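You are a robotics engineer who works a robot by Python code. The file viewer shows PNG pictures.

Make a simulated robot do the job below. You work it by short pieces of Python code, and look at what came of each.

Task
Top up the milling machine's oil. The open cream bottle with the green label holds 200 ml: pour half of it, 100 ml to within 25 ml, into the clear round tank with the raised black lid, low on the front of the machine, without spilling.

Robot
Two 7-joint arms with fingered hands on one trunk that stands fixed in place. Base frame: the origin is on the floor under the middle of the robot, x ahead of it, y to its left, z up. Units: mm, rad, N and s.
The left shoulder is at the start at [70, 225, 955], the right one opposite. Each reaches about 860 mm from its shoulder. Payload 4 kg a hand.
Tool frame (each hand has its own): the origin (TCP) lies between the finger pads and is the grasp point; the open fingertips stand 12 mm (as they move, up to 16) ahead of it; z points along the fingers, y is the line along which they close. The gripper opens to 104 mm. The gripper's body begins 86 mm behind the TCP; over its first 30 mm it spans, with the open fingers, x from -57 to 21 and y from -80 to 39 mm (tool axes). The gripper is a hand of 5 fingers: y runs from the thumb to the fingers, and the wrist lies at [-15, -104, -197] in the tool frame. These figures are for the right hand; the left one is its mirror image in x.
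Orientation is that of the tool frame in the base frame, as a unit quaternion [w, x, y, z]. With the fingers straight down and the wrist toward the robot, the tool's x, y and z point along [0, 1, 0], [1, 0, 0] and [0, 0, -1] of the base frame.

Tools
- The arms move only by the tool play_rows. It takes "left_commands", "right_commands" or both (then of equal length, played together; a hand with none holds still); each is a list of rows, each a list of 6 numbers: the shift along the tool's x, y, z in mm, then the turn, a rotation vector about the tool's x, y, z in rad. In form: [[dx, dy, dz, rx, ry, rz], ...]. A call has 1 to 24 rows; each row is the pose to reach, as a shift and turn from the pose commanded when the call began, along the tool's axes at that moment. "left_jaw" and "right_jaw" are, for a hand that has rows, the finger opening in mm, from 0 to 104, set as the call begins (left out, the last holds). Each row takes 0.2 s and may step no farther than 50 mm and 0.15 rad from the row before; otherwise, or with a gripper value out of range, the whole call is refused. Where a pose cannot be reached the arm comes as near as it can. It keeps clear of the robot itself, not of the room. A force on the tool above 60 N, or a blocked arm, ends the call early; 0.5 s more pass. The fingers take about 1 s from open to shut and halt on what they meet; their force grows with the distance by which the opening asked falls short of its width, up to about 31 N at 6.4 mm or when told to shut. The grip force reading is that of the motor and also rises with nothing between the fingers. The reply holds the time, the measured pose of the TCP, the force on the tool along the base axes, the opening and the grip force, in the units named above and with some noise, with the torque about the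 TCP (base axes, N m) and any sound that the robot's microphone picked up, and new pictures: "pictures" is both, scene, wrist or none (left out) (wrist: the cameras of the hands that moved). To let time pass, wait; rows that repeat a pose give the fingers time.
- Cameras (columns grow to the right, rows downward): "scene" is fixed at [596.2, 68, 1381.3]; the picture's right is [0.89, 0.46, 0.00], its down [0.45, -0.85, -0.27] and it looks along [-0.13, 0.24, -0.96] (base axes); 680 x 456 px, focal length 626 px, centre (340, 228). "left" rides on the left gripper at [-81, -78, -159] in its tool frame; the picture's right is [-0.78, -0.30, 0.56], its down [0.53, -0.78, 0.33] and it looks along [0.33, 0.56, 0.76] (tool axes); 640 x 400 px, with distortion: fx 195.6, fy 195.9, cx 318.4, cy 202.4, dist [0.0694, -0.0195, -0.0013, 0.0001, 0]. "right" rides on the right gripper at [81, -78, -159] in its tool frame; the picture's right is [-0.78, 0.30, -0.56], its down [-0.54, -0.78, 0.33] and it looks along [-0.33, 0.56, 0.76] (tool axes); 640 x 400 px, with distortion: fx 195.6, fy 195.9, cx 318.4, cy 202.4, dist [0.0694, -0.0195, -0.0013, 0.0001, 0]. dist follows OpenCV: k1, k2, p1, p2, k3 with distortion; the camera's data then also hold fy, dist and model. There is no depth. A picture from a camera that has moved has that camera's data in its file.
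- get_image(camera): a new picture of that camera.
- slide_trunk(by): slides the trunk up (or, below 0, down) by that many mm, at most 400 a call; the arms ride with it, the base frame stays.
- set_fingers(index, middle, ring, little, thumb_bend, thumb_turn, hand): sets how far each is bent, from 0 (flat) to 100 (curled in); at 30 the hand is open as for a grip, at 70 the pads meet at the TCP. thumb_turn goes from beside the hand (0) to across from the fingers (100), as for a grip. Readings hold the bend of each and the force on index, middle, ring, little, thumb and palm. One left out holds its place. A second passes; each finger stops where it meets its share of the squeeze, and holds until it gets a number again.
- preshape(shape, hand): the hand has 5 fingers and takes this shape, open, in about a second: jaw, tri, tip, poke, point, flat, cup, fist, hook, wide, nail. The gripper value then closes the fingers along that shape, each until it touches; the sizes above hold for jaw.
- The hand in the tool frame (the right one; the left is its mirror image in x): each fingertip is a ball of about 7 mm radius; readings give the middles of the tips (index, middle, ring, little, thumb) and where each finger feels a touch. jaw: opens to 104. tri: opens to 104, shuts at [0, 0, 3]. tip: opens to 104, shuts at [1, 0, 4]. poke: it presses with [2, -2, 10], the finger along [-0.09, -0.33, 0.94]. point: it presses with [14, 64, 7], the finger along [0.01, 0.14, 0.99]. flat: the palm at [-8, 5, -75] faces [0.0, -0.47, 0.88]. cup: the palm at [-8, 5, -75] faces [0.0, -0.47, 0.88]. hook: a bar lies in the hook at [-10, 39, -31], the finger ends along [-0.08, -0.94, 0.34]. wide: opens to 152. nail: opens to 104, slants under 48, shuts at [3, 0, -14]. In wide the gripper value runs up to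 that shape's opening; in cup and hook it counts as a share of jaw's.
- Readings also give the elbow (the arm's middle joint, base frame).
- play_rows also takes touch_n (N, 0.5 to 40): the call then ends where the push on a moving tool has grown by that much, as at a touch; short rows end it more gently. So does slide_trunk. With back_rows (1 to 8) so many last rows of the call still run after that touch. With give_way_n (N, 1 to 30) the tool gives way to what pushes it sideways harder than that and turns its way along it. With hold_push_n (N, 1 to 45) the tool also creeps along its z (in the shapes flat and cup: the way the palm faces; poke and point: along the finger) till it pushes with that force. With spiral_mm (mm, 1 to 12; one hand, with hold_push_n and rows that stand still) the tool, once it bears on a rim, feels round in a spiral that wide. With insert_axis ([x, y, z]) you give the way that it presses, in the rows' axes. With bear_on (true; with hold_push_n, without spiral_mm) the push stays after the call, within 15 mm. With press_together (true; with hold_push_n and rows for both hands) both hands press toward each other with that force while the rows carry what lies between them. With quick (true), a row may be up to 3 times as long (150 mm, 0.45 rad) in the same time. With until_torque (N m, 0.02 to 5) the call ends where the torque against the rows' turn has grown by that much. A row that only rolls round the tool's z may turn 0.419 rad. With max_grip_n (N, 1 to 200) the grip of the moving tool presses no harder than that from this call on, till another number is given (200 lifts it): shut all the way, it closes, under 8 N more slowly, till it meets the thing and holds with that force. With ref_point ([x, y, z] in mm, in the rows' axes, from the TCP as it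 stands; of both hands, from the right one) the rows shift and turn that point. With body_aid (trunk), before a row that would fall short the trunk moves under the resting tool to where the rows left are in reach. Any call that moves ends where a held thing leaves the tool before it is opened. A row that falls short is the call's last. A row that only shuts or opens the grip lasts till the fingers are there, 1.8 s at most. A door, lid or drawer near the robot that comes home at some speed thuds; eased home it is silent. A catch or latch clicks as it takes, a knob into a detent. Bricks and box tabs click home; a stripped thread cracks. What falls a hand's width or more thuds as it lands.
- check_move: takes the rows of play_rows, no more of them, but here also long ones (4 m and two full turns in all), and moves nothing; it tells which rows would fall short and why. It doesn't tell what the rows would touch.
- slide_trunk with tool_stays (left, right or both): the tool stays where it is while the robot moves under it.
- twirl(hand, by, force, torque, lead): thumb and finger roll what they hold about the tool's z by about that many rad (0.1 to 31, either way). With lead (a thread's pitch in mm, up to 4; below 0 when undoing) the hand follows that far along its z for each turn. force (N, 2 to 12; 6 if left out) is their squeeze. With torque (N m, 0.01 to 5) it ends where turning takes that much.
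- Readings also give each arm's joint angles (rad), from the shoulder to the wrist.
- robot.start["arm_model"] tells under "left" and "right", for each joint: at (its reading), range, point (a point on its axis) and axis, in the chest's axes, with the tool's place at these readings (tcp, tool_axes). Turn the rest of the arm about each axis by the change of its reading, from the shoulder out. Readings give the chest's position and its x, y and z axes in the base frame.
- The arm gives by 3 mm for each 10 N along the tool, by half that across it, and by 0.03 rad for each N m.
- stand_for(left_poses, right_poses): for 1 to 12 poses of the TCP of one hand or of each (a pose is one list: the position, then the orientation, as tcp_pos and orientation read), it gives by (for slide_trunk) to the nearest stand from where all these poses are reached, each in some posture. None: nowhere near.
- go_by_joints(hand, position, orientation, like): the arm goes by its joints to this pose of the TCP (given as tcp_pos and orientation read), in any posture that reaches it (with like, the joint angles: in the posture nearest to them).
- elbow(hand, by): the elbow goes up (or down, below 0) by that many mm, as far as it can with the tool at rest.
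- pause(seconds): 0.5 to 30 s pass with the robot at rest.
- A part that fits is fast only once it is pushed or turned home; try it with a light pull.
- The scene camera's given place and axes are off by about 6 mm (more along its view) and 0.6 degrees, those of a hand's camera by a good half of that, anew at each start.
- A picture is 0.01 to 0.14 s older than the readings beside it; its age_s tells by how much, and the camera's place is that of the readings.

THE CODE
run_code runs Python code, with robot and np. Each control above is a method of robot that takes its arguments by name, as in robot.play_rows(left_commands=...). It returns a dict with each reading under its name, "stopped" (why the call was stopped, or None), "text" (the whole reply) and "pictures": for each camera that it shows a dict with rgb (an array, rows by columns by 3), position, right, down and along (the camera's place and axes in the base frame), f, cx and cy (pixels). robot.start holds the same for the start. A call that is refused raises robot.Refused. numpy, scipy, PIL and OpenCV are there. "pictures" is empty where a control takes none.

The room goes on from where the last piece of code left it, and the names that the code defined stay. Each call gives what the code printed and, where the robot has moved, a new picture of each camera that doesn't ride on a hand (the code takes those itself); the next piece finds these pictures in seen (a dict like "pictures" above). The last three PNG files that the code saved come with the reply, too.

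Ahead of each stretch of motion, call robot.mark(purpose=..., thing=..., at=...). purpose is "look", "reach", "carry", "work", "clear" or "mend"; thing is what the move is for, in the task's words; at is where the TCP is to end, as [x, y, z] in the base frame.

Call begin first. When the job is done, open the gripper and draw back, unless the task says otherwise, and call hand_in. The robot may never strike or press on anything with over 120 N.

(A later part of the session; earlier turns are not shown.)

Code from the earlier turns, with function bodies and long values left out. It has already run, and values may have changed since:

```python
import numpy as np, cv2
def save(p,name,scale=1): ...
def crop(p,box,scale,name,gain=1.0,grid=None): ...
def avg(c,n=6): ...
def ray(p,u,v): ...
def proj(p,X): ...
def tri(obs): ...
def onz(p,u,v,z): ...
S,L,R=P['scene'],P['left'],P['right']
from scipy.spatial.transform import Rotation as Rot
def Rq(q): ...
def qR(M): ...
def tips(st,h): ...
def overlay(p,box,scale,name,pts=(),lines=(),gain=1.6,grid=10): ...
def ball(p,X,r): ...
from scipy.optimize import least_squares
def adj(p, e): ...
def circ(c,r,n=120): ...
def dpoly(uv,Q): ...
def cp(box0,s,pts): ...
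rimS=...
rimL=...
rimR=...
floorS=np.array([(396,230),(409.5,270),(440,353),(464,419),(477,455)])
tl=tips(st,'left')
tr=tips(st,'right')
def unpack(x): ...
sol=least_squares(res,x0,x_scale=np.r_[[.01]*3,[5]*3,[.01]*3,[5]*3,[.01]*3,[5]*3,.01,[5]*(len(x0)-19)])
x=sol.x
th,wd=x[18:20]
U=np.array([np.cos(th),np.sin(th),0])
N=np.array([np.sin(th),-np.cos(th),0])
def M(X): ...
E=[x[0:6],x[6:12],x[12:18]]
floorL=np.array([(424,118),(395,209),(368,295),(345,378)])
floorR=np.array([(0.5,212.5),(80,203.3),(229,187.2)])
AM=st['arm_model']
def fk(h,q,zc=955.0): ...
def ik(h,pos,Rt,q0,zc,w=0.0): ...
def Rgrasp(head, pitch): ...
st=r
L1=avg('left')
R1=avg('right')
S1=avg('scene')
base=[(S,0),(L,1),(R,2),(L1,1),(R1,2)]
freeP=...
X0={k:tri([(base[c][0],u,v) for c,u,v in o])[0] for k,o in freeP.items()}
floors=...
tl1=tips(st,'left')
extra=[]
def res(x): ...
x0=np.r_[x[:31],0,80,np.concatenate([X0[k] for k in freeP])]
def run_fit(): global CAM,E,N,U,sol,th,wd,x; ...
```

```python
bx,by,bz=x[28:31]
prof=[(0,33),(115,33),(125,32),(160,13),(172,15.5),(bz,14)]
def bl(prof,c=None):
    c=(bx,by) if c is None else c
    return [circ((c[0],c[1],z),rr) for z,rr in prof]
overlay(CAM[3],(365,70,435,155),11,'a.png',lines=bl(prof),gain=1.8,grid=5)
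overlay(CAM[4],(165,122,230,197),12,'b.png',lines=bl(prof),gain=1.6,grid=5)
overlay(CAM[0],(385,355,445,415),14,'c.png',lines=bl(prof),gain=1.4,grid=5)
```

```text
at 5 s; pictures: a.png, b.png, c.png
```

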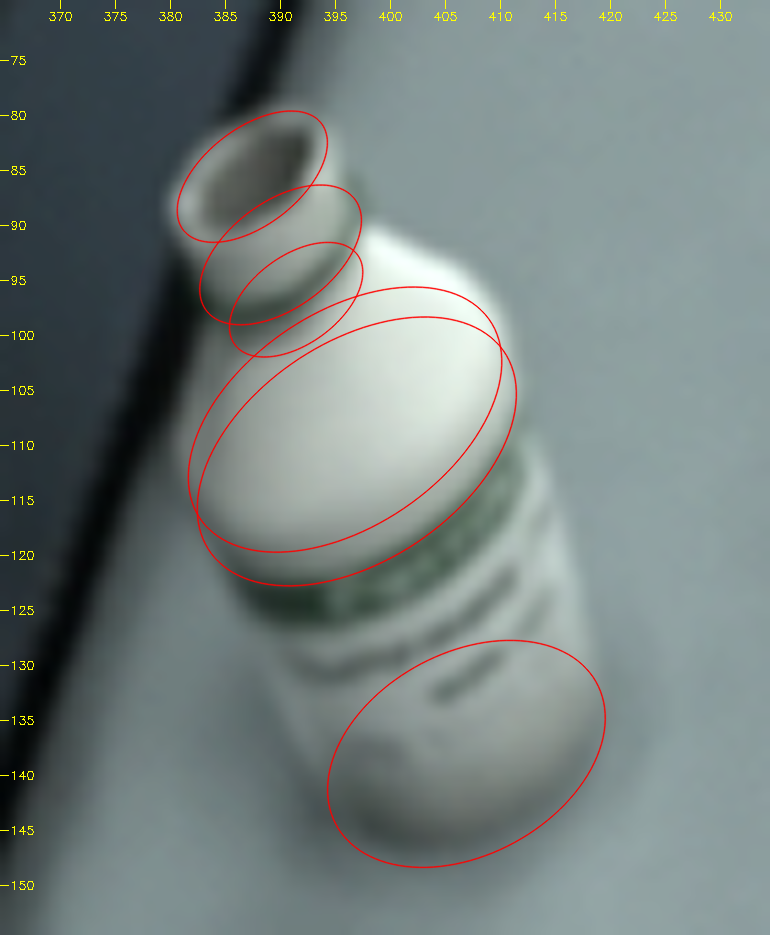

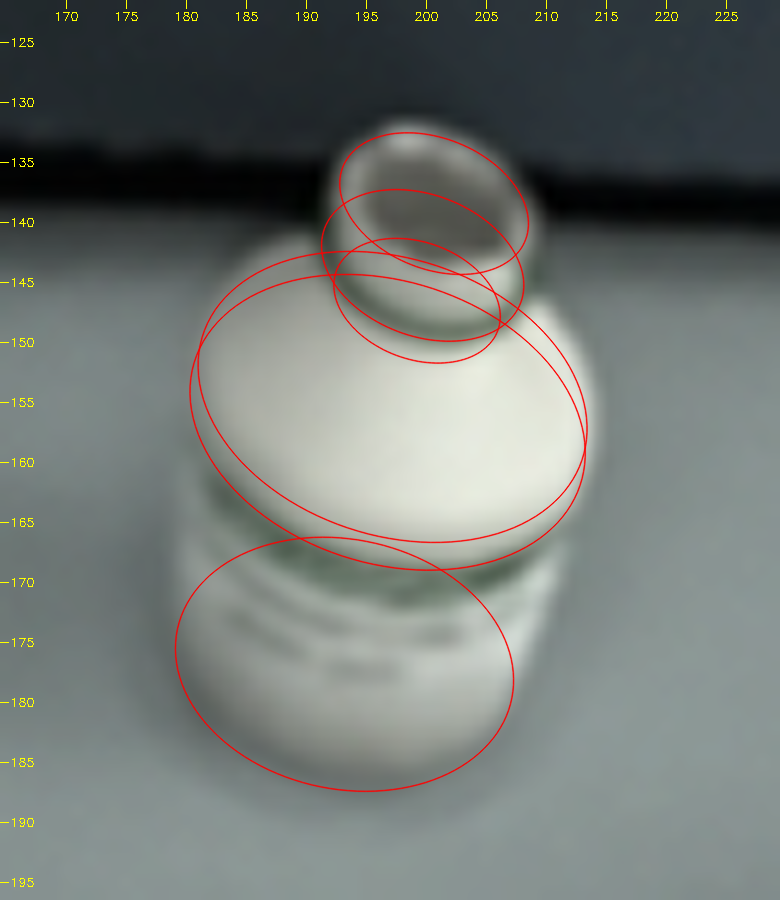

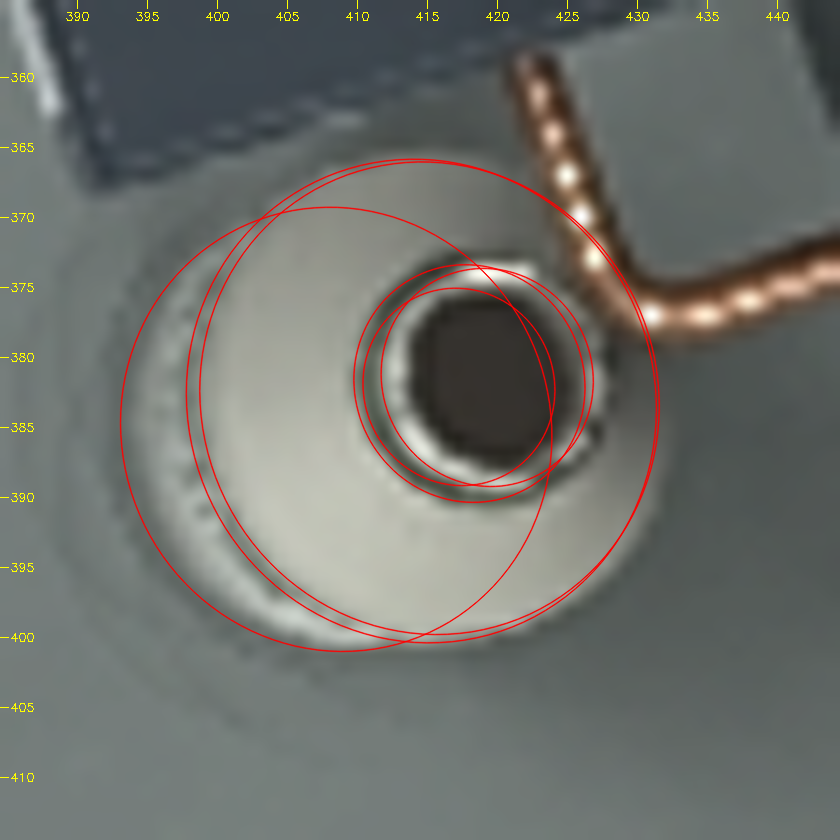

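```python
from scipy.spatial.transform import Slerp
from scipy.interpolate import CubicSpline
def W(u,n,z): return U*u+N*(n-wd)+np.array([0,0,z])
def cur(s=None):
    s=s or st; return np.array(s['left_tcp_pos'],float),Rq(s['left_orientation'])
def rows_for(poses,p0=None,R0=None):
    if p0 is None: p0,R0=cur()
    return [[float(v) for v in np.r_[R0.T@(p-p0),Rot.from_matrix(R0.T@Rm).as_rotvec()]] for p,Rm in poses]
def ease(t): return t*t*(3-2*t)
def steps(poses,p0=None,R0=None):
    if p0 is None: p0,R0=cur()
    a=[(p0,R0)]+list(poses)
    return max(np.linalg.norm(a[i+1][0]-a[i][0]) for i in range(len(poses))),max(Rot.from_matrix(a[i][1].T@a[i+1][1]).magnitude() for i in range(len(poses)))
def bez(pts,t):
    pts=[np.array(p,float) for p in pts]
    while len(pts)>1: pts=[a*(1-t)+b*t for a,b in zip(pts[:-1],pts[1:])]
    return pts[0]
def slerp(Ra,Rb,t): return Ra@Rot.from_rotvec(Rot.from_matrix(Ra.T@Rb).as_rotvec()*t).as_matrix()
def track(poses,q,zc,show=1):
    for i,(p,Rm) in enumerate(poses):
        q,ep,er=ik('left',p,Rm,q,zc if np.isscalar(zc) else zc[i]);pts=fk('left',q,zc if np.isscalar(zc) else zc[i])[2]
        if show and (i%show==0 or i==len(poses)-1): print(i,p.round(),round(ep,1),q.round(2),'elb',pts[3].round(),'wr',pts[5].round())
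    return q
print('pump',tri([(CAM[3],350,66),(CAM[4],134,86)]))
for uv,z in [((197,305),40),((180,305),250),((165,305),300),((165,305),250)]: X=onz(CAM[0],*uv,z);print(X,np.hypot(*X[:2]))
p0,R0=cur();Rg=Rgrasp(0,22)
pre=np.array([615,by,112.])
n=22
reach=[(bez([p0,[450,300,300],[540,by+10,150],pre],ease(t)),slerp(R0,Rg,ease(t))) for t in np.arange(1,n+1)/n]
print(steps(reach))
q=track(reach,st['left_joint angles'],556.5,2)
g=np.array([bx+10,by,84.])
full=reach[1::2]+[(pre+(g-pre)*t,Rg) for t in (0.33,0.66,1)]
print(robot.check_move(left_commands=rows_for(full))['text'])
```

```text
pump (array([635. , 239.3, 324.8]), [2.1, 2.1])
[225.5 124.9  40. ] 257.77947940051394
[256.2 103.2 250. ] 276.2040550028185
[248.1  90.1 300. ] 263.95382171887564
[231.9  90.8 250. ] 249.04266702715822
(np.float64(29.721514790247706), 0.1281958380464049)
0 [397. 362. 360.] 0.0 [ 0.    0.84  0.43  2.4   0.94 -1.76  0.39] elb [ 88. 477. 343.] wr [291. 377. 556.]
2 [405. 353. 351.] 0.0 [-0.02  0.79  0.41  2.42  0.86 -1.72  0.45] elb [ 84. 465. 330.] wr [290. 370. 542.]
4 [419. 336. 333.] 0.0 [-0.06  0.69  0.35  2.44  0.69 -1.63  0.54] elb [ 75. 440. 306.] wr [289. 353. 514.]
6 [440. 312. 305.] 0.0 [-0.11  0.53  0.23  2.44  0.43 -1.49  0.66] elb [ 60. 397. 274.] wr [290. 326. 470.]
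8 [467. 283. 268.] 0.0 [-0.16  0.32  0.1   2.38  0.12 -1.29  0.8 ] elb [ 41. 332. 245.] wr [297. 287. 414.]
10 [498. 253. 228.] 0.0 [-0.19  0.07  0.02  2.23 -0.21 -1.02  0.97] elb [ 26. 249. 230.] wr [312. 241. 352.]
12 [529. 226. 189.] 0.0 [-0.19 -0.2   0.03  2.02 -0.52 -0.72  1.2 ] elb [ 30. 161. 235.] wr [334. 193. 292.]
14 [559. 205. 156.] 0.0 [-0.12 -0.38  0.1   1.77 -0.97 -0.5   1.66] elb [ 53. 104. 249.] wr [360. 149. 241.]
16 [585. 192. 132.] 0.0 [-0.03 -0.38  0.08  1.54 -1.44 -0.55  2.32] elb [ 81. 104. 249.] wr [388. 114. 205.]
18 [603. 186. 119.] 0.0 [ 0.06 -0.37  0.06  1.36 -1.65 -0.66  2.69] elb [108. 106. 251.] wr [411.  92. 183.]
20 [614. 184. 113.] 0.0 [ 0.12 -0.36  0.05  1.25 -1.7  -0.73  2.85] elb [126. 109. 252.] wr [425.  80. 173.]
21 [615. 183. 112.] 0.0 [ 0.12 -0.36  0.04  1.24 -1.71 -0.74  2.87] elb [128. 110. 252.] wr [427.  79. 172.]
left hand would fall short: row 8, 12, 13, 14 (row 8: the arm would meet the robot's body; short by 32.0 mm and 0.157 rad; another posture of the arm reaches the last pose; with body_aid the robot looks for a place from which the rows are in reach)
left fingertips at the last pose, as now bent (base frame): [[721.0, 240.0, 88.0], [716.0, 241.0, 72.0], [706.0, 242.0, 57.0], [682.0, 239.0, 51.0], [718.0, 123.0, 82.0]]
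at 5 s; pictures: scene
```

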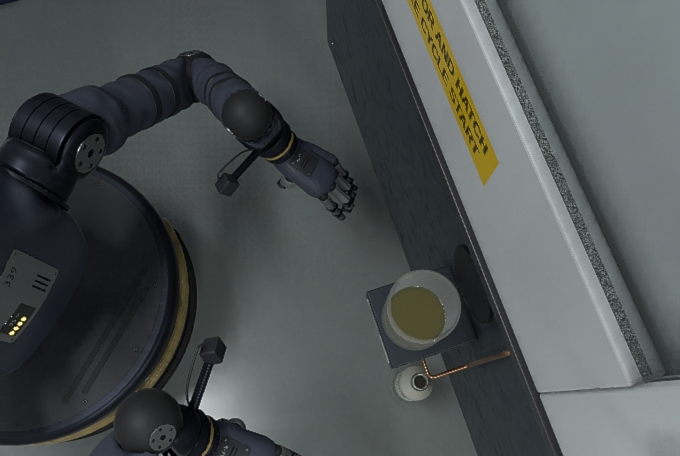

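```python
LO,HI=np.array(AM['left']['range']).T
def ik_sw(pos,Rt,zc,sw,branch):
    # swivel 0: elbow below the shoulder-wrist line; positive: outward (left)
    sh=fk('left',np.zeros(7),zc)[2][1]
    p,Rm,pts,_=fk('left',AM['left']['at'],zc); wt=Rm.T@(pts[5]-p)
    w=pos+Rt@wt; l1=np.linalg.norm(pts[3]-pts[1]); l2=np.linalg.norm(pts[5]-pts[3])
    d=np.linalg.norm(w-sh); a=(w-sh)/d
    if d>l1+l2-0.5: return None
    dn=np.array([0,0,-1.]);dn=dn-a*(dn@a);dn/=np.linalg.norm(dn);lf=np.cross(a,dn)
    c=(l1*l1-l2*l2+d*d)/(2*d);e=sh+a*c+np.sqrt(l1*l1-c*c)*(dn*np.cos(sw)+lf*np.sin(sw))
    best=None
    for q5 in (-2,0,2):
        def f(q):
            p,Rm,pts,_=fk('left',q,zc); return np.r_[(p-pos)/300,Rot.from_matrix(Rt@Rm.T).as_rotvec(),(pts[3]-e)/600]
        s=least_squares(f,[0.4,0.2,sw,1.2,q5,branch*0.8,-q5/2],max_nfev=40)
        q=(s.x+np.pi)%(2*np.pi)-np.pi
        if s.cost<1e-4 and q[3]>0:
            if np.sign(q[5])!=branch: q[4]+=np.pi;q[5]*=-1;q[6]+=np.pi;q=(q+np.pi)%(2*np.pi)-np.pi
            return q,e,w
def show(name,pos,Rt,zc,sws=(0,30,60,90)):
    for sw in sws:
        o=ik_sw(pos,Rt,zc,np.radians(sw),1)
        if o is None: print(name,sw,'none');continue
        q,e,w=o;q2=q.copy();q2[4]+=np.pi;q2[5]*=-1;q2[6]+=np.pi;q2=(q2+np.pi)%(2*np.pi)-np.pi
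        print(name,sw,q.round(2),q2[4:].round(2),'elb',e.round(),'wr',w.round())
def Rpour(Rup,psi,tilt):
    d=np.array([np.cos(np.radians(psi)),np.sin(np.radians(psi)),0]);ax=np.cross([0,0,1],d)
    return Rot.from_rotvec(ax*np.radians(tilt)).as_matrix()@Rup
for zc in (556,506):
    show('pre%d'%zc,pre,Rg,zc);show('g%d'%zc,g,Rg,zc)
show('out',np.array([530,170,300.]),Rgrasp(-10,22),556)
for a in (37,60):
    psi=-40;head=psi+90-a
    show('up a%d'%a,np.array([550,290,560.]),Rgrasp(head,22),850,(30,60))
    show('pour a%d'%a,np.array([550,290,605.]),Rpour(Rgrasp(head,22),psi,92),850,(30,60,90))
```

```text
pre556 0 [ 0.17 -0.07 -0.38  1.24  1.84  1.05 -0.25] [-1.3  -1.05  2.9 ] elb [145. 194. 236.] wr [426.  79. 172.]
pre556 30 [ 0.34  0.17 -0.83  1.24  2.21  1.33 -0.1 ] [-0.93 -1.33  3.04] elb [192. 267. 252.] wr [426.  79. 172.]
pre556 60 [ 0.61  0.31 -1.33  1.24  2.6   1.54  0.13] [-0.54 -1.54 -3.01] elb [256. 307. 296.] wr [426.  79. 172.]
pre556 90 [ 0.91  0.31 -1.85  1.24  3.03  1.64  0.43] [-0.11 -1.64 -2.72] elb [320. 306. 356.] wr [426.  79. 172.]
g556 0 [ 0.62 -0.18 -0.25  0.44  1.6   0.92  0.14] [-1.54 -0.92 -3.  ] elb [275. 160. 305.] wr [528.  79. 144.]
g556 30 [ 0.68 -0.09 -0.75  0.44  2.09  1.04  0.18] [-1.05 -1.04 -2.96] elb [287. 183. 310.] wr [528.  79. 144.]
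g556 60 none
g556 90 none
pre506 0 [ 0.16 -0.06 -0.38  1.43  1.93  1.1  -0.43] [-1.22 -1.1   2.71] elb [139. 197. 184.] wr [426.  79. 172.]
pre506 30 [ 0.34  0.21 -0.81  1.43  2.26  1.41 -0.24] [-0.88 -1.41  2.9 ] elb [192. 280. 204.] wr [426.  79. 172.]
pre506 60 [ 0.64  0.38 -1.3   1.43  2.64  1.63  0.03] [-0.51 -1.63 -3.12] elb [262. 328. 257.] wr [426.  79. 172.]
pre506 90 [ 1.    0.38 -1.84  1.43  3.07  1.74  0.36] [-0.08 -1.74 -2.78] elb [330. 328. 331.] wr [426.  79. 172.]
g506 0 [ 0.5  -0.15 -0.27  0.83  1.79  0.96 -0.18] [-1.35 -0.96  2.96] elb [244. 170. 230.] wr [528.  79. 144.]
g506 30 [ 0.6   0.02 -0.75  0.83  2.22  1.15 -0.08] [-0.92 -1.15  3.06] elb [269. 220. 242.] wr [528.  79. 144.]
g506 60 [ 0.77  0.14 -1.24  0.83  2.64  1.3   0.09] [-0.5  -1.3  -3.05] elb [304. 251. 274.] wr [528.  79. 144.]
g506 90 [ 0.98  0.15 -1.76  0.83  3.06  1.36  0.31] [-0.08 -1.36 -2.83] elb [341. 255. 319.] wr [528.  79. 144.]
out 0 [-0.04  0.02 -0.45  2.13  2.16  1.24 -0.95] [-0.98 -1.24  2.19] elb [ 74. 223. 226.] wr [326. 100. 360.]
out 30 [ 0.22  0.38 -0.79  2.13  2.35  1.6  -0.65] [-0.79 -1.6   2.49] elb [152. 335. 255.] wr [326. 100. 360.]
out 60 [ 0.65  0.61 -1.28  2.13  2.65  1.88 -0.27] [-0.49 -1.88  2.87] elb [245. 399. 337.] wr [326. 100. 360.]
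out 90 [ 1.2   0.61 -1.88  2.13  3.07  2.01  0.22] [-0.07 -2.01 -2.93] elb [330. 398. 448.] wr [326. 100. 360.]
up a37 30 [ 0.21  0.37 -0.6   1.91  2.3   1.69 -0.51] [-0.85 -1.69  2.64] elb [152. 333. 549.] wr [390. 146. 620.]
up a37 60 [ 0.57  0.64 -1.09  1.91  2.68  1.96 -0.15] [-0.47 -1.96  2.99] elb [225. 409. 624.] wr [390. 146. 620.]
pour a37 30 [ 0.47  0.22 -0.71  1.64  1.91  1.89 -2.13] [-1.24 -1.89  1.01] elb [229. 285. 567.] wr [460.  87. 633.]
pour a37 60 [ 0.78  0.44 -1.19  1.64  2.37  2.22 -1.9 ] [-0.77 -2.22  1.24] elb [291. 348. 638.] wr [460.  87. 633.]
pour a37 90 [ 1.19  0.48 -1.75  1.64  3.04  2.39 -1.42] [-0.1  -2.39  1.72] elb [349. 359. 735.] wr [460.  87. 633.]
up a60 30 [-0.04  0.43 -0.33  2.08  2.48  1.16 -0.73] [-0.66 -1.16  2.41] elb [ 77. 357. 547.] wr [346. 220. 620.]
up a60 60 [ 0.24  0.81 -0.78  2.08  2.61  1.42 -0.33] [-0.53 -1.42  2.81] elb [141. 453. 622.] wr [346. 220. 620.]
pour a60 30 [ 0.58  0.23 -0.62  1.72  2.29  2.04 -2.33] [-0.85 -2.04  0.81] elb [262. 289. 589.] wr [480. 107. 714.]
pour a60 60 [ 0.89  0.48 -1.09  1.72  2.85  2.26 -1.92] [-0.29 -2.26  1.22] elb [309. 363. 669.] wr [480. 107. 714.]
pour a60 90 [ 1.32  0.56 -1.67  1.72 -2.76  2.24 -1.39] [ 0.38 -2.24  1.75] elb [351. 383. 778.] wr [480. 107. 714.]
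at 5 s; pictures: none, as the robot has not moved
```

```python
def hand_spheres(gap=104):
    o=gap/2+7;s=[]
    for xi,zi in [(-6,3),(11,4),(28,0),(43,-19)]:
        s+=[(xi,o,zi,8),(xi,o+5,zi-22,10),(xi,o*0.6+18,-52,11),(xi,25,-85,15)]
    s+=[(0,-o,2,9),(0,-o,-35,14),(0,-50,-75,22),(0,-20,-115,28),(35,-20,-115,26),(15,-65,-145,45),(15,-104,-197,50),(-86,-86,-170,28),(-45,-85,-170,12)]
    return np.array(s,float)
TK=np.array(x[24:27]);TR=x[27];u0_,u1_,dep_,zs_=x[20:24]
def dbox(m,lo,hi):
    d=np.maximum(np.array(lo)-m,m-np.array(hi)); return np.linalg.norm(np.maximum(d,0),axis=1)+np.minimum(d.max(1),0)
def dcyl(X,c,rr,z0,z1):
    d=np.c_[np.hypot(X[:,0]-c[0],X[:,1]-c[1])-rr,np.maximum(z0-X[:,2],X[:,2]-z1)]; return np.linalg.norm(np.maximum(d,0),axis=1)+np.minimum(d.max(1),0)
def clear(X,rad,bottle=True):
    m=np.c_[X@U,X@N+wd,X[:,2]]
    D={'wall':dbox(m,(-2000,-500,95),(2000,0,2000)),'plinth':m[:,1]+25,'over':dbox(m,(-2000,-500,695),(2000,42,2000)),'shelf':dbox(m,(u0_,0,405),(u1_,dep_,zs_)),
       'pump':dcyl(X,TK,34,270,410),'tank':dcyl(X,TK,TR,zs_,TK[2]),'pipe':np.minimum(dbox(m,(330,0,388),(373,79,402)),dbox(m,(363,0,388),(374,22,628))),'lid':dbox(m,(225,0,565),(335,32,700)),'floor':X[:,2]}
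    if bottle: D['bottle']=np.minimum(dcyl(X,(bx,by),33.5,0,140),dcyl(X,(bx,by),16,0,192))
    return {k:int((v-rad).min()) for k,v in D.items()}
def armclear(q,zc,gap=104,bottle=True):
    p,Rm,pts,_=fk('left',q,zc);s=hand_spheres(gap)
    X=np.r_[p+s[:,:3]@Rm.T,np.linspace(pts[3],pts[5],6),np.linspace(pts[1],pts[3],5)];rad=np.r_[s[:,3],[48]*6,[52]*5]
    c=clear(X,rad,bottle);c['base']=int((dcyl(X,(0,0),270,0,250)-rad).min());return p,c
HEAD=-5;PITCH=22
Rg=Rgrasp(HEAD,PITCH);fw=np.array([np.cos(np.radians(HEAD)),np.sin(np.radians(HEAD)),0])
g=np.array([bx,by,86.])+fw*10;pre=g-fw*105+[0,0,25]
show('g',g,Rg,556.5,(0,30,60));show('pre',pre,Rg,556.5,(20,40,60))
qa=np.array(st['left_joint angles']);qb=ik_sw(pre,Rg,556.5,np.radians(45),1)[0]
for t in np.linspace(0,1,11):
    p,c=armclear(qa+(qb-qa)*t,556.5);print(round(t,1),p.round(),{k:v for k,v in c.items() if v<90})
print(armclear(ik_sw(g,Rg,556.5,np.radians(30),1)[0],556.5,92))
for psi in (80,100,120):
    head=psi-90-37
    d=np.array([np.cos(np.radians(psi)),np.sin(np.radians(psi)),0])
    show('up%d'%psi,np.r_[TK[:2],590]-150*d,Rgrasp(head,22),900,(20,50))
    show('pour%d'%psi,np.r_[TK[:2],612]-120*d,Rpour(Rgrasp(head,22),psi,92),900,(20,50))
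```

```text
g 0 [ 0.54 -0.15 -0.24  0.61  1.62  0.82  0.04] [-1.53 -0.82 -3.1 ] elb [253. 172. 287.] wr [519.  95. 146.]
g 30 [ 0.61 -0.01 -0.74  0.61  2.08  0.98  0.1 ] [-1.06 -0.98 -3.05] elb [271. 207. 295.] wr [519.  95. 146.]
g 60 [ 0.73  0.07 -1.24  0.61  2.52  1.1   0.22] [-0.63 -1.1  -2.92] elb [296. 229. 316.] wr [519.  95. 146.]
pre 20 [ 0.21  0.14 -0.62  1.31  2.07  1.13 -0.2 ] [-1.07 -1.13  2.94] elb [155. 260. 239.] wr [415. 104. 171.]
pre 40 [ 0.36  0.29 -0.94  1.31  2.3   1.3  -0.07] [-0.84 -1.3   3.07] elb [194. 304. 261.] wr [415. 104. 171.]
pre 60 [ 0.56  0.38 -1.28  1.31  2.54  1.45  0.1 ] [-0.6  -1.45 -3.04] elb [240. 330. 293.] wr [415. 104. 171.]
0.0 [397. 363. 363.] {'wall': 74}
0.1 [443. 292. 354.] {'shelf': 59}
0.2 [480. 225. 362.] {'shelf': 12, 'pump': 46, 'tank': 60}
0.3 [513. 176. 379.] {'shelf': -9, 'pump': 13, 'tank': 31, 'pipe': 83}
0.4 [549. 147. 392.] {'shelf': -14, 'pump': -3, 'tank': 14, 'pipe': 49}
0.5 [587. 137. 390.] {'wall': 88, 'shelf': -19, 'pump': -16, 'tank': 15, 'pipe': 20}
0.6 [623. 139. 364.] {'wall': 67, 'shelf': 7, 'pump': -20, 'tank': 54, 'pipe': 6}
0.7 [651. 148. 314.] {'wall': 53, 'plinth': 78, 'shelf': 68, 'pump': -22, 'pipe': 51, 'bottle': 78, 'base': 80}
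0.8 [660. 159. 247.] {'wall': 49, 'plinth': 74, 'pump': 1, 'bottle': 21, 'base': 72}
0.9 [647. 173. 174.] {'wall': 54, 'plinth': 79, 'pump': 65, 'bottle': 23, 'base': 60}
1.0 [612. 192. 111.] {'wall': 72, 'floor': 70, 'bottle': 66, 'base': 48}
(array([716.37, 182.59,  85.91]), {'wall': 10, 'plinth': 34, 'over': 410, 'shelf': 162, 'pump': 86, 'tank': 212, 'pipe': 176, 'lid': 350, 'floor': 45, 'bottle': 10, 'base': 31})
up80 20 [ 0.15  0.24 -0.43  1.82  2.88  0.68 -1.25] [-0.26 -0.68  1.89] elb [135. 296. 584.] wr [405. 158. 650.]
up80 50 [ 0.41  0.56 -0.88  1.82  2.74  0.82 -0.66] [-0.4  -0.82  2.49] elb [196. 388. 641.] wr [405. 158. 650.]
pour80 20 [ 0.08  0.24 -0.28  1.62 -1.72  0.21 -1.36] [ 1.43 -0.21  1.78] elb [116. 298. 581.] wr [415. 216. 580.]
pour80 50 [ 0.27  0.56 -0.73  1.62  1.71  0.18  1.85] [-1.43 -0.18 -1.29] elb [162. 389. 628.] wr [415. 216. 580.]
up100 20 [ 0.34  0.13 -0.6   1.6   2.43  0.98 -0.77] [-0.71 -0.98  2.37] elb [195. 257. 596.] wr [447.  84. 650.]
up100 50 [ 0.61  0.38 -1.05  1.6   2.63  1.21 -0.41] [-0.52 -1.21  2.73] elb [258. 331. 650.] wr [447.  84. 650.]
pour100 20 [ 0.22  0.19 -0.49  1.51  2.03  0.34  1.17] [-1.11 -0.34 -1.97] elb [157. 277. 585.] wr [436. 142. 580.]
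pour100 50 [ 0.46  0.45 -0.96  1.51  2.09  0.67  1.53] [-1.05 -0.67 -1.61] elb [214. 353. 632.] wr [436. 142. 580.]
up120 20 [ 0.55 -0.02 -0.65  1.24  2.25  1.25 -0.49] [-0.89 -1.25  2.65] elb [257. 205. 628.] wr [511.  28. 650.]
up120 50 [ 0.78  0.16 -1.1   1.24  2.62  1.45 -0.25] [-0.52 -1.45  2.89] elb [307. 262. 673.] wr [511.  28. 650.]
pour120 20 [ 0.4   0.07 -0.61  1.26  1.87  0.77  1.37] [-1.27 -0.77 -1.77] elb [214. 236. 603.] wr [482.  79. 580.]
pour120 50 [ 0.63  0.27 -1.08  1.25  2.18  1.05  1.55] [-0.96 -1.05 -1.6 ] elb [267. 295. 644.] wr [482.  79. 580.]
at 5 s; pictures: none, as the robot has not moved
```

```python
# base height from the yellow band
for c,uv in [(0,(187,305)),(0,(150,385)),(1,(555,345)),(1,(590,290)),(2,(120,362)),(2,(60,373))]:
    print(c,[ (z,round(np.hypot(*onz(CAM[c],*uv,z)[:2]))) for z in (50,100,150,200,250,300)])
rng=np.random.default_rng(0);cands=[]
for it in range(4000):
    qb=np.array([rng.uniform(-0.3,0.6),rng.uniform(0.0,0.7),rng.uniform(-1.1,0.1),rng.uniform(1.4,2.4),rng.uniform(1.0,2.5),rng.uniform(0.3,0.9),rng.uniform(-1.0,0.8)])
    p,Rm,pts,_=fk('left',qb,556.5)
    ang=Rot.from_matrix(Rg.T@Rm).magnitude()
    if not(420<p[0]<600 and 100<p[1]<320 and 110<p[2]<330) or ang>0.9: continue
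    cs=[armclear(qa+(qb-qa)*t,556.5) for t in np.linspace(0.1,1,10)]
    mn=min(min(v for k,v in c.items() if k!='base') for _,c in cs);mb=min(c['base'] for _,c in cs)
    ln=sum(np.linalg.norm(a[0]-b[0]) for a,b in zip(cs[:-1],cs[1:]))+np.linalg.norm(cs[0][0]-p0)+np.linalg.norm(p-pre)
    cands.append((mn,mb,round(ln),round(ang,2),p.round(),qb.round(2)))
cands.sort(key=lambda c:-min(c[0],c[1]+20))
for c in cands[:15]: print(c)
print(np.linalg.norm(p0-pre))
```

```text
0 [(50, 239), (100, 251), (150, 263), (200, 276), (250, 289), (300, 302)]
0 [(50, 235), (100, 247), (150, 260), (200, 272), (250, 285), (300, 298)]
1 [(50, 238), (100, 248), (150, 259), (200, 270), (250, 281), (300, 291)]
1 [(50, 236), (100, 244), (150, 253), (200, 262), (250, 271), (300, 281)]
2 [(50, 237), (100, 247), (150, 258), (200, 268), (250, 279), (300, 290)]
2 [(50, 245), (100, 251), (150, 258), (200, 266), (250, 274), (300, 283)]
(56, 30, 706, 0.85, array([495., 141., 291.]), array([-0.13,  0.62, -0.57,  2.17,  2.39,  0.68,  0.01]))
(48, 63, 598, 0.83, array([533., 129., 147.]), array([ 0.07,  0.63, -0.76,  1.73,  2.37,  0.43, -0.01]))
(45, 24, 545, 0.89, array([536., 103., 196.]), array([-0.04,  0.45, -0.56,  1.74,  1.87,  0.3 ,  0.17]))
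(39, 20, 557, 0.89, array([482., 194., 238.]), array([-0.29,  0.6 , -0.45,  2.07,  1.87,  0.64, -0.68]))
(56, 17, 539, 0.67, array([467., 186., 160.]), array([-0.29,  0.58, -0.52,  1.85,  1.76,  0.53,  0.31]))
(35, 21, 559, 0.49, array([484., 232., 160.]), array([-0.28,  0.56, -0.49,  1.83,  1.87,  0.69,  0.22]))
(34, 51, 583, 0.88, array([516., 155., 117.]), array([ 0.03,  0.64, -0.79,  1.73,  2.1 ,  0.62, -0.48]))
(29, 56, 571, 0.71, array([510., 205., 271.]), array([-0.22,  0.65, -0.39,  2.05,  2.03,  0.52, -0.17]))
(25, 56, 560, 0.88, array([524., 136., 115.]), array([ 0.17,  0.64, -1.03,  1.54,  1.67,  0.74,  0.12]))
(24, 6, 570, 0.69, array([515., 181., 302.]), array([-0.21,  0.43, -0.4 ,  2.03,  1.76,  0.58, -0.  ]))
(23, 21, 601, 0.6, array([562., 103., 158.]), array([ 0.19,  0.44, -0.95,  1.55,  1.91,  0.87,  0.23]))
(23, 40, 603, 0.61, array([548., 136., 160.]), array([ 0.15,  0.57, -0.9 ,  1.72,  2.12,  0.85, -0.18]))
(22, 90, 504, 0.63, array([517., 298., 183.]), array([-0.28,  0.65, -0.24,  1.76,  1.76,  0.31,  0.41]))
(19, 33, 524, 0.47, array([502., 308., 115.]), array([-0.3 ,  0.42, -0.19,  1.58,  1.36,  0.43,  0.41]))
(19, 61, 565, 0.68, array([541., 170., 206.]), array([ 0.07,  0.68, -0.8 ,  1.81,  2.  ,  0.72,  0.24]))
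371.97487889414384
at 5 s; pictures: none, as the robot has not moved
```

```python
from scipy.optimize import minimize
def right_spheres(zc):
    p,Rm,pts,_=fk('right',st['right_joint angles'],zc);s=hand_spheres();s[:,0]*=-1
    return np.r_[p+s[:,:3]@Rm.T,np.linspace(pts[3],pts[5],6)],np.r_[s[:,3],[48]*6]
def clear(X,rad,bottle=True):
    m=np.c_[X@U,X@N+wd,X[:,2]]
    D={'wall':dbox(m,(-2000,-500,95),(2000,0,2000)),'plinth':m[:,1]+25,'over':dbox(m,(-2000,-500,695),(2000,42,2000)),'shelf':dbox(m,(u0_,0,405),(u1_,dep_,zs_)),
       'pump':dcyl(X,TK,34,270,410),'tank':dcyl(X,TK,TR,zs_,TK[2]),'pipe':np.minimum(dbox(m,(330,0,388),(373,79,402)),dbox(m,(363,0,388),(374,22,628))),'lid':dbox(m,(225,0,565),(335,32,700)),'floor':X[:,2]}
    if bottle: D['bottle']=np.minimum(dcyl(X,(bx,by),33.5,0,140),dcyl(X,(bx,by),16,0,192))
    return {k:round(float((v-rad).min()),1) for k,v in D.items()}
RS=right_spheres(0)
def armclear(q,zc,gap=104,bottle=True):
    p,Rm,pts,_=fk('left',q,zc);s=hand_spheres(gap)
    X=np.r_[p+s[:,:3]@Rm.T,np.linspace(pts[3],pts[5],6),np.linspace(pts[1],pts[3],5)];rad=np.r_[s[:,3],[48]*6,[52]*5]
    c=clear(X,rad,bottle);c['base']=round(float((dcyl(X,(0,0),275,0,235)-rad).min()),1)
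    c['right']=round(float((np.linalg.norm(X[:,None]-(RS[0]+[0,0,zc])[None],axis=2)-rad[:,None]-RS[1][None]).min()),1)
    return p,c
def cost(qb):
    p,Rm,pts,_=fk('left',qb,556.5)
    cs=[armclear(qa+(qb-qa)*t,556.5) for t in np.linspace(0.1,1,10)]
    pen=sum(max(0,(30 if k=='base' else 52)-v)**2 for _,c in cs for k,v in c.items())
    ln=sum(np.linalg.norm(a[0]-b[0]) for a,b in zip(cs[:-1],cs[1:]))+np.linalg.norm(cs[0][0]-p0)+np.linalg.norm(p-pre)
    return ln+220*Rot.from_matrix(Rg.T@Rm).magnitude()+pen+3000*max(0,0.45-qb[5])**2+3000*max(0,qb[4]-2.3)**2
best=[]
for c in cands[:7:2]:
    s=minimize(cost,c[5],method='Nelder-Mead',options={'maxfev':700,'adaptive':True});best.append((s.fun,s.x));print(s.fun,s.x,fk('left',s.x,556.5)[0])
qb=min(best,key=lambda b:b[0])[1]
for t in np.linspace(0,1,11):
    p,c=armclear(qa+(qb-qa)*t,556.5);print(round(t,1),p.round(),{k:v for k,v in c.items() if v<90})
pb,Rb,pts,_=fk('left',qb,556.5);print(Rb,Rot.from_matrix(Rg.T@Rb).as_rotvec(),pts[[3,5]])
```

```text
685.176401381584 [-0.23  0.59 -0.48  1.89  1.73  0.43  0.01] [490.59 168.03 200.1 ]
705.9843136234771 [-0.06  0.92 -0.71  1.85  1.81  0.44  0.55] [493.37 209.03 188.89]
623.4311727198456 [-0.52  0.47 -0.1   1.92  1.18  0.42  0.55] [451.92 283.43 217.58]
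789.2275385817536 [ 0.03  0.91 -0.76  1.92  2.31  0.44 -0.3 ] [499.7  180.49 178.89]
0.0 [397. 363. 363.] {'wall': 74.3}
0.1 [423. 332. 345.] {'wall': 76.3}
0.2 [444. 302. 329.] {'wall': 80.0, 'shelf': 80.4}
0.3 [462. 277. 317.] {'wall': 83.6, 'shelf': 66.4, 'pump': 79.2}
0.4 [475. 257. 306.] {'wall': 86.0, 'shelf': 63.0, 'pump': 63.9}
0.5 [484. 245. 296.] {'wall': 87.1, 'shelf': 68.1, 'pump': 54.7}
0.6 [490. 240. 285.] {'wall': 87.1, 'shelf': 79.7, 'pump': 51.6}
0.7 [491. 243. 272.] {'wall': 87.4, 'pump': 55.9}
0.8 [485. 252. 257.] {'wall': 89.4, 'pump': 70.4, 'base': 71.8}
0.9 [473. 266. 238.] {'base': 50.8}
1.0 [452. 283. 218.] {'base': 29.8}
[[ 0.04  0.54  0.84]
 [ 0.24  0.81 -0.53]
 [-0.97  0.22 -0.09]] [ 0.44 -0.34  0.33] [[-59.31 372.39 290.46]
 [230.35 307.83 198.57]]
at 5 s; pictures: none, as the robot has not moved
```

```python
def cost(qb):
    p,Rm,pts,_=fk('left',qb,556.5)
    cs=[armclear(qa+(qb-qa)*t,556.5) for t in np.linspace(0.1,1,10)]
    pen=sum(max(0,(55 if k=='base' else 50)-v)**2 for _,c in cs for k,v in c.items())
    ln=sum(np.linalg.norm(a[0]-b[0]) for a,b in zip(cs[:-1],cs[1:]))+np.linalg.norm(cs[0][0]-p0)+1.3*np.linalg.norm(p-pre)
    return ln+260*Rot.from_matrix(Rg.T@Rm).magnitude()+pen+6000*max(0,0.45-qb[5])**2+3000*max(0,qb[4]-2.3)**2
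b2=[]
for q_ in [best[0][1],best[2][1],(best[0][1]+best[2][1])/2,best[1][1]]:
    s=minimize(cost,q_,method='Nelder-Mead',options={'maxfev':1200,'adaptive':True});b2.append((s.fun,s.x));print(s.fun,s.x,fk('left',s.x,556.5)[0])
qb=min(b2,key=lambda b:b[0])[1]
for t in np.linspace(0,1,11):
    p,c=armclear(qa+(qb-qa)*t,556.5);print(round(t,1),p.round(),{k:v for k,v in c.items() if v<90})
pb,Rb,pts,_=fk('left',qb,556.5);print(Rb,Rot.from_matrix(Rg.T@Rb).as_rotvec(),pts[[3,5]])
q=qb.copy()
for t in np.linspace(0.1,1,10):
    p=bez([pb,pre,pre,g],t);q,ep,er=ik('left',p,slerp(Rb,Rg,min(1,t/0.7)),q,556.5);print(p.round(),q,round(ep,1),{k:v for k,v in armclear(q,556.5,94)[1].items() if v<60})
```

```text
734.9840722178313 [-0.41  0.63 -0.25  1.93  1.77  0.44  0.01] [476.41 266.75 193.57]
722.1765439384662 [-0.51  0.55 -0.09  1.87  1.16  0.44  0.6 ] [456.74 304.09 209.79]
723.6516787500789 [-0.42  0.63 -0.26  1.91  1.59  0.44  0.25] [470.89 263.94 197.91]
772.0855221313035 [-0.07  0.8  -0.73  1.78  1.83  0.49  0.5 ] [494.7  196.79 156.84]
0.0 [397. 363. 363.] {'wall': 74.3}
0.1 [424. 334. 345.] {'wall': 73.7}
0.2 [447. 308. 330.] {'wall': 74.4, 'shelf': 82.3}
0.3 [465. 285. 317.] {'wall': 75.2, 'shelf': 69.2, 'pump': 78.3}
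0.4 [480. 268. 305.] {'wall': 75.2, 'shelf': 66.9, 'pump': 61.6}
0.5 [490. 259. 293.] {'wall': 74.1, 'shelf': 73.3, 'pump': 51.7}
0.6 [496. 256. 281.] {'wall': 72.4, 'shelf': 86.6, 'pump': 49.2}
0.7 [497. 260. 266.] {'wall': 71.3, 'pump': 55.7}
0.8 [491. 271. 249.] {'wall': 72.3, 'pump': 72.9}
0.9 [478. 286. 230.] {'wall': 77.0, 'base': 72.8}
1.0 [457. 304. 210.] {'wall': 86.7, 'base': 54.8}
[[ 0.03  0.56  0.83]
 [ 0.27  0.79 -0.54]
 [-0.96  0.25 -0.13]] [ 0.45 -0.31  0.37] [[-50.27 395.04 299.91]
 [235.41 333.   194.78]]
[499. 274. 183.] [-0.36  0.31 -0.09  1.78  1.23  0.32  0.37] 0.0 {'base': -5.4}
[533. 249. 161.] [-0.25  0.09 -0.04  1.68  1.27  0.27  0.16] 0.0 {'base': -61.5}
[561. 230. 144.] [-0.16 -0.08  0.02  1.58  1.29  0.26  0.  ] 0.0 {'base': -68.1}
[585. 215. 131.] [-0.08 -0.2   0.08  1.48  1.3   0.29 -0.11] 0.0 {'base': -73.5}
[605. 205. 120.] [ 0.01 -0.29  0.13  1.38  1.31  0.36 -0.19] 0.0 {'base': -68.8}
[624. 197. 112.] [ 0.1  -0.35  0.17  1.28  1.31  0.45 -0.23] 0.0 {'bottle': 53.4, 'base': -55.3}
[643. 192. 105.] [ 0.2  -0.38  0.2   1.16  1.33  0.55 -0.26] 0.0 {'wall': 53.9, 'bottle': 37.7, 'base': -42.9}
[664. 188.  99.] [ 0.28 -0.35  0.18  1.04  1.3   0.59 -0.18] 0.0 {'wall': 41.9, 'floor': 58.3, 'bottle': 24.5, 'base': -41.1}
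[688. 185.  93.] [ 0.38 -0.31  0.16  0.87  1.28  0.64 -0.09] 0.0 {'wall': 27.0, 'plinth': 52.0, 'floor': 52.1, 'bottle': 13.9, 'base': -29.1}
[716. 183.  86.] [ 0.53 -0.26  0.12  0.61  1.24  0.71  0.06] 0.0 {'wall': 9.2, 'plinth': 33.6, 'floor': 45.3, 'bottle': 11.0, 'base': 5.3}
at 5 s; pictures: none, as the robot has not moved
```

```python
def onward(qb,n=5):
    pb,Rb,_,_=fk('left',qb,556.5);q=qb.copy();out=[]
    for t in np.linspace(1/n,1,n):
        p=bez([pb,pre,pre,g],t);q,ep,er=ik('left',p,slerp(Rb,Rg,min(1,t/0.7)),q,556.5);out.append((p,q.copy(),armclear(q,556.5,94)[1]))
    return out
def cost(qb):
    p,Rm,pts,_=fk('left',qb,556.5)
    cs=[armclear(qa+(qb-qa)*t,556.5) for t in np.linspace(0.25,1,7)]
    pen=sum(max(0,(45 if k=='base' else 48)-v)**2 for _,c in cs for k,v in c.items())
    pen+=sum(0.3*max(0,20-c['base'])**2 for _,_,c in onward(qb,4))
    ln=sum(np.linalg.norm(a[0]-b[0]) for a,b in zip(cs[:-1],cs[1:]))+np.linalg.norm(cs[0][0]-p0)+np.linalg.norm(p-pre)
    return ln+200*Rot.from_matrix(Rg.T@Rm).magnitude()+pen+6000*max(0,0.45-qb[5])**2+3000*max(0,qb[4]-2.35)**2
b3=[]
for q_ in [b2[3][1],np.array([0.07,0.63,-0.76,1.73,2.37,0.43,-0.01]),np.array([0.2,0.9,-1.0,1.8,2.0,0.45,0.6])]:
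    s=minimize(cost,q_,method='Nelder-Mead',options={'maxfev':700,'adaptive':True});b3.append((s.fun,s.x));print(s.fun,s.x,fk('left',s.x,556.5)[0])
qb=min(b3,key=lambda b:b[0])[1]
for t in np.linspace(0,1,11):
    p,c=armclear(qa+(qb-qa)*t,556.5);print(round(t,1),p.round(),{k:v for k,v in c.items() if v<90})
pb,Rb,pts,_=fk('left',qb,556.5);print(Rb,Rot.from_matrix(Rg.T@Rb).as_rotvec(),pts[[3,5]])
for p,q,c in onward(qb,10): print(p.round(),q,{k:v for k,v in c.items() if v<60})
```

```text
683.3852939190106 [-0.06  0.92 -0.71  1.81  1.79  0.44  0.7 ] [497.47 223.59 180.26]
735.4729055747748 [ 0.08  0.9  -0.84  1.82  2.2   0.45 -0.01] [507.68 194.17 154.64]
705.9993237648147 [ 0.2   0.96 -0.99  1.74  1.9   0.47  0.62] [521.31 207.52 167.47]
0.0 [397. 363. 363.] {'wall': 74.3}
0.1 [423. 316. 347.] {'wall': 87.7}
0.2 [440. 269. 335.] {'shelf': 62.7}
0.3 [452. 228. 326.] {'shelf': 48.7, 'pump': 72.9}
0.4 [462. 194. 318.] {'shelf': 50.5, 'pump': 60.6}
0.5 [472. 171. 311.] {'shelf': 59.8, 'pump': 53.9}
0.6 [482. 160. 299.] {'shelf': 70.4, 'pump': 50.0}
0.7 [492. 160. 281.] {'pump': 49.4}
0.8 [501. 171. 255.] {'pump': 42.7}
0.9 [503. 193. 221.] {'pump': 61.6}
1.0 [497. 224. 180.] {}
[[-0.23  0.76  0.61]
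 [-0.07  0.61 -0.79]
 [-0.97 -0.22 -0.08]] [ 0.83 -0.19 -0.02] [[ 71.81 479.36 345.59]
 [294.58 314.52 205.17]]
[529. 215. 161.] [ 0.01  0.8  -0.74  1.75  2.04  0.51  0.39] {}
[554. 208. 146.] [ 0.09  0.7  -0.78  1.68  2.17  0.63  0.2 ] {}
[575. 202. 134.] [ 0.15  0.6  -0.8   1.61  2.24  0.75  0.08] {}
[594. 198. 124.] [ 0.2   0.49 -0.81  1.53  2.26  0.87 -0.  ] {'base': 55.5}
[611. 195. 117.] [ 0.25  0.39 -0.81  1.44  2.25  0.98 -0.06] {'bottle': 55.3, 'base': 42.7}
[627. 192. 110.] [ 0.3   0.29 -0.8   1.31  2.23  1.08 -0.09] {'bottle': 46.5, 'base': 28.4}
[645. 189. 104.] [ 0.37  0.18 -0.79  1.15  2.2   1.17 -0.1 ] {'wall': 54.6, 'bottle': 37.5, 'base': 13.9}
[664. 187.  99.] [ 0.43  0.14 -0.79  1.03  2.19  1.13 -0.06] {'wall': 42.1, 'floor': 58.0, 'bottle': 24.2, 'base': 17.5}
[688. 185.  93.] [ 0.51  0.09 -0.8   0.87  2.18  1.08 -0.  ] {'wall': 27.0, 'plinth': 52.0, 'floor': 52.1, 'bottle': 14.0, 'base': 25.3}
[716. 183.  86.] [ 0.62  0.   -0.81  0.61  2.15  1.    0.11] {'wall': 9.2, 'plinth': 33.6, 'floor': 45.3, 'bottle': 11.0, 'base': 42.3}
at 5 s; pictures: none, as the robot has not moved
```

```python
robot.mark(purpose="reach",thing="open cream bottle with the green label",at=[float(v) for v in g.round()])
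r=robot.go_by_joints(hand='left',position=[float(v) for v in pb],orientation=qR(Rb),like=[float(v) for v in qb])
st=r;print(r['text'])
L2=avg('left');save(L2,'a.png',2)
```

```text
time: 8.8
left_tcp_pos: [497.0, 223.7, 180.0]
left_orientation: [0.571, 0.249, 0.692, -0.364]
left_ft_force: [0.5, -0.2, 0.9]
left_torque: [0.04, -0.01, 0.0]
left_finger_gap: 103.8
left_finger_force: 0.1
left_shape: jaw
left_bend: [30.0, 30.0, 30.0, 30.0, 30.0, 97.0]
left_finger forces: [0.0, 0.1, 0.1, 0.1, 0.1, 0.0]
left_fingertips: [[-5.7, 57.5, 3.4], [11.0, 59.4, 4.1], [28.3, 59.5, -0.1], [42.9, 56.5, -18.6], [0.5, -59.1, 1.6]]
left_joint angles: [-0.082, 0.909, -0.684, 1.817, 1.789, 0.429, 0.682]
left_elbow: [69.8, 478.7, 342.6]
right_tcp_pos: [517.8, -18.5, 456.2]
right_orientation: [0.0, 0.708, 0.707, 0.0]
right_ft_force: [0.8, -0.2, 0.7]
right_torque: [-0.03, -0.01, 0.01]
right_finger_gap: 103.8
right_finger_force: 0.1
right_shape: jaw
right_bend: [30.0, 30.0, 30.0, 30.0, 30.0, 97.0]
right_finger forces: [0.1, 0.0, 0.0, 0.1, 0.1, 0.1]
right_fingertips: [[5.7, 58.3, 3.1], [-11.0, 58.7, 4.2], [-28.3, 59.5, 0.0], [-43.1, 57.2, -18.8], [-0.5, -58.9, 2.4]]
right_joint angles: [1.822, 0.417, -1.539, 1.897, -1.955, 1.564, -1.667]
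right_elbow: [369.8, -340.9, 630.7]
trunk travel left (down, up): [-50.0, 890.0]
chest position: [-0.0, 0.8, 556.7]
chest axes: [[1.0, 0.0, -0.0002], [0.0, 1.0, -0.0001], [0.0002, 0.0001, 1.0]]
at 9 s; pictures: scene, a.png
```

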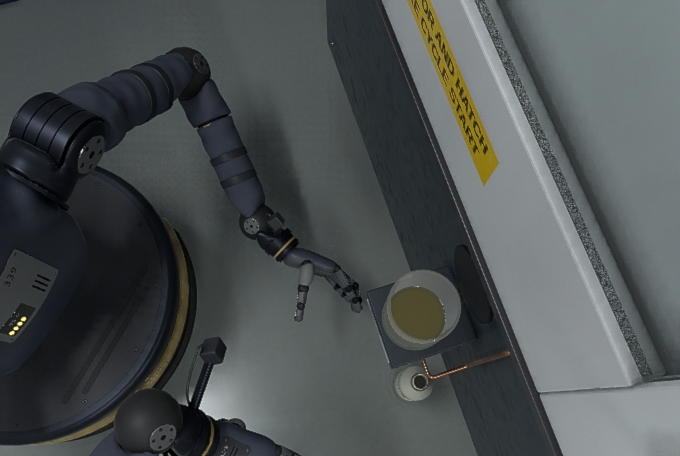

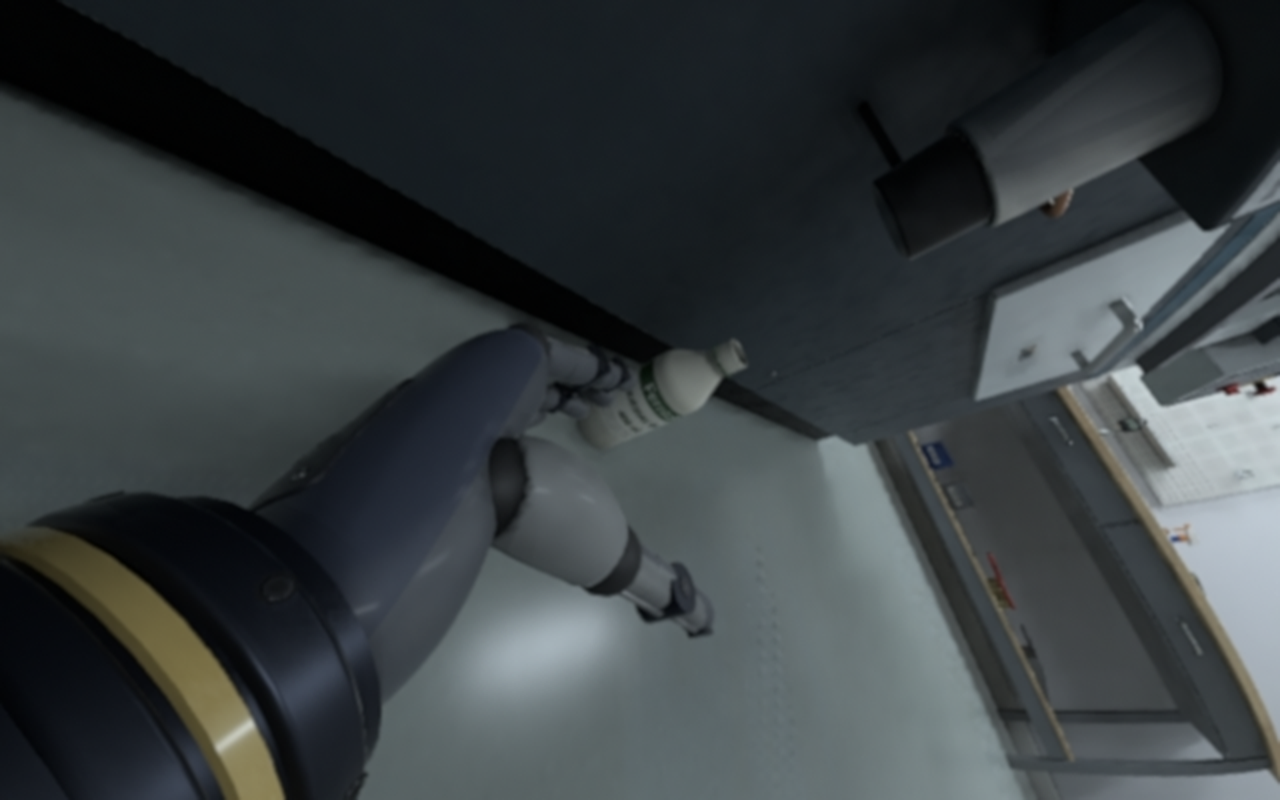

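```python
C2=adj(L2,E[1])
prof=[(3,33.5),(118,33.5),(131,33),(168,14),(174,16),(bz,14.5)]
overlay(C2,(280,160,390,235),10,'a.png',lines=bl(prof),gain=1.8,grid=5)
ln=[np.array([W(u,x[31],x[32]) for u in np.linspace(-100,1000,50)]),np.array([W(u,-50,0) for u in np.linspace(-100,1000,50)]),circ((TK[0],TK[1],275),22),circ((TK[0],TK[1],325),28)]
overlay(C2,(0,0,640,260),2,'b.png',lines=ln,gain=2.5,grid=20)
p0,R0=cur()
n=14
app=[(bez([p0,[545,205,145],pre],ease(t)),slerp(R0,Rg,ease(t))) for t in np.arange(1,n+1)/n]
print(steps(app))
full=app+[(pre+(g-pre)*t,Rg) for t in (0.25,0.5,0.75,1)]
print(robot.check_move(left_commands=rows_for(full))['text'])
```

```text
(np.float64(14.811219821349336), 0.09083329739770192)
every row is in reach
left fingertips at the last pose, as now bent (base frame): [[727.0, 239.0, 90.0], [721.0, 241.0, 74.0], [711.0, 243.0, 60.0], [688.0, 242.0, 53.0], [713.0, 123.0, 85.0]]
at 9 s; pictures: scene, a.png, b.png
```

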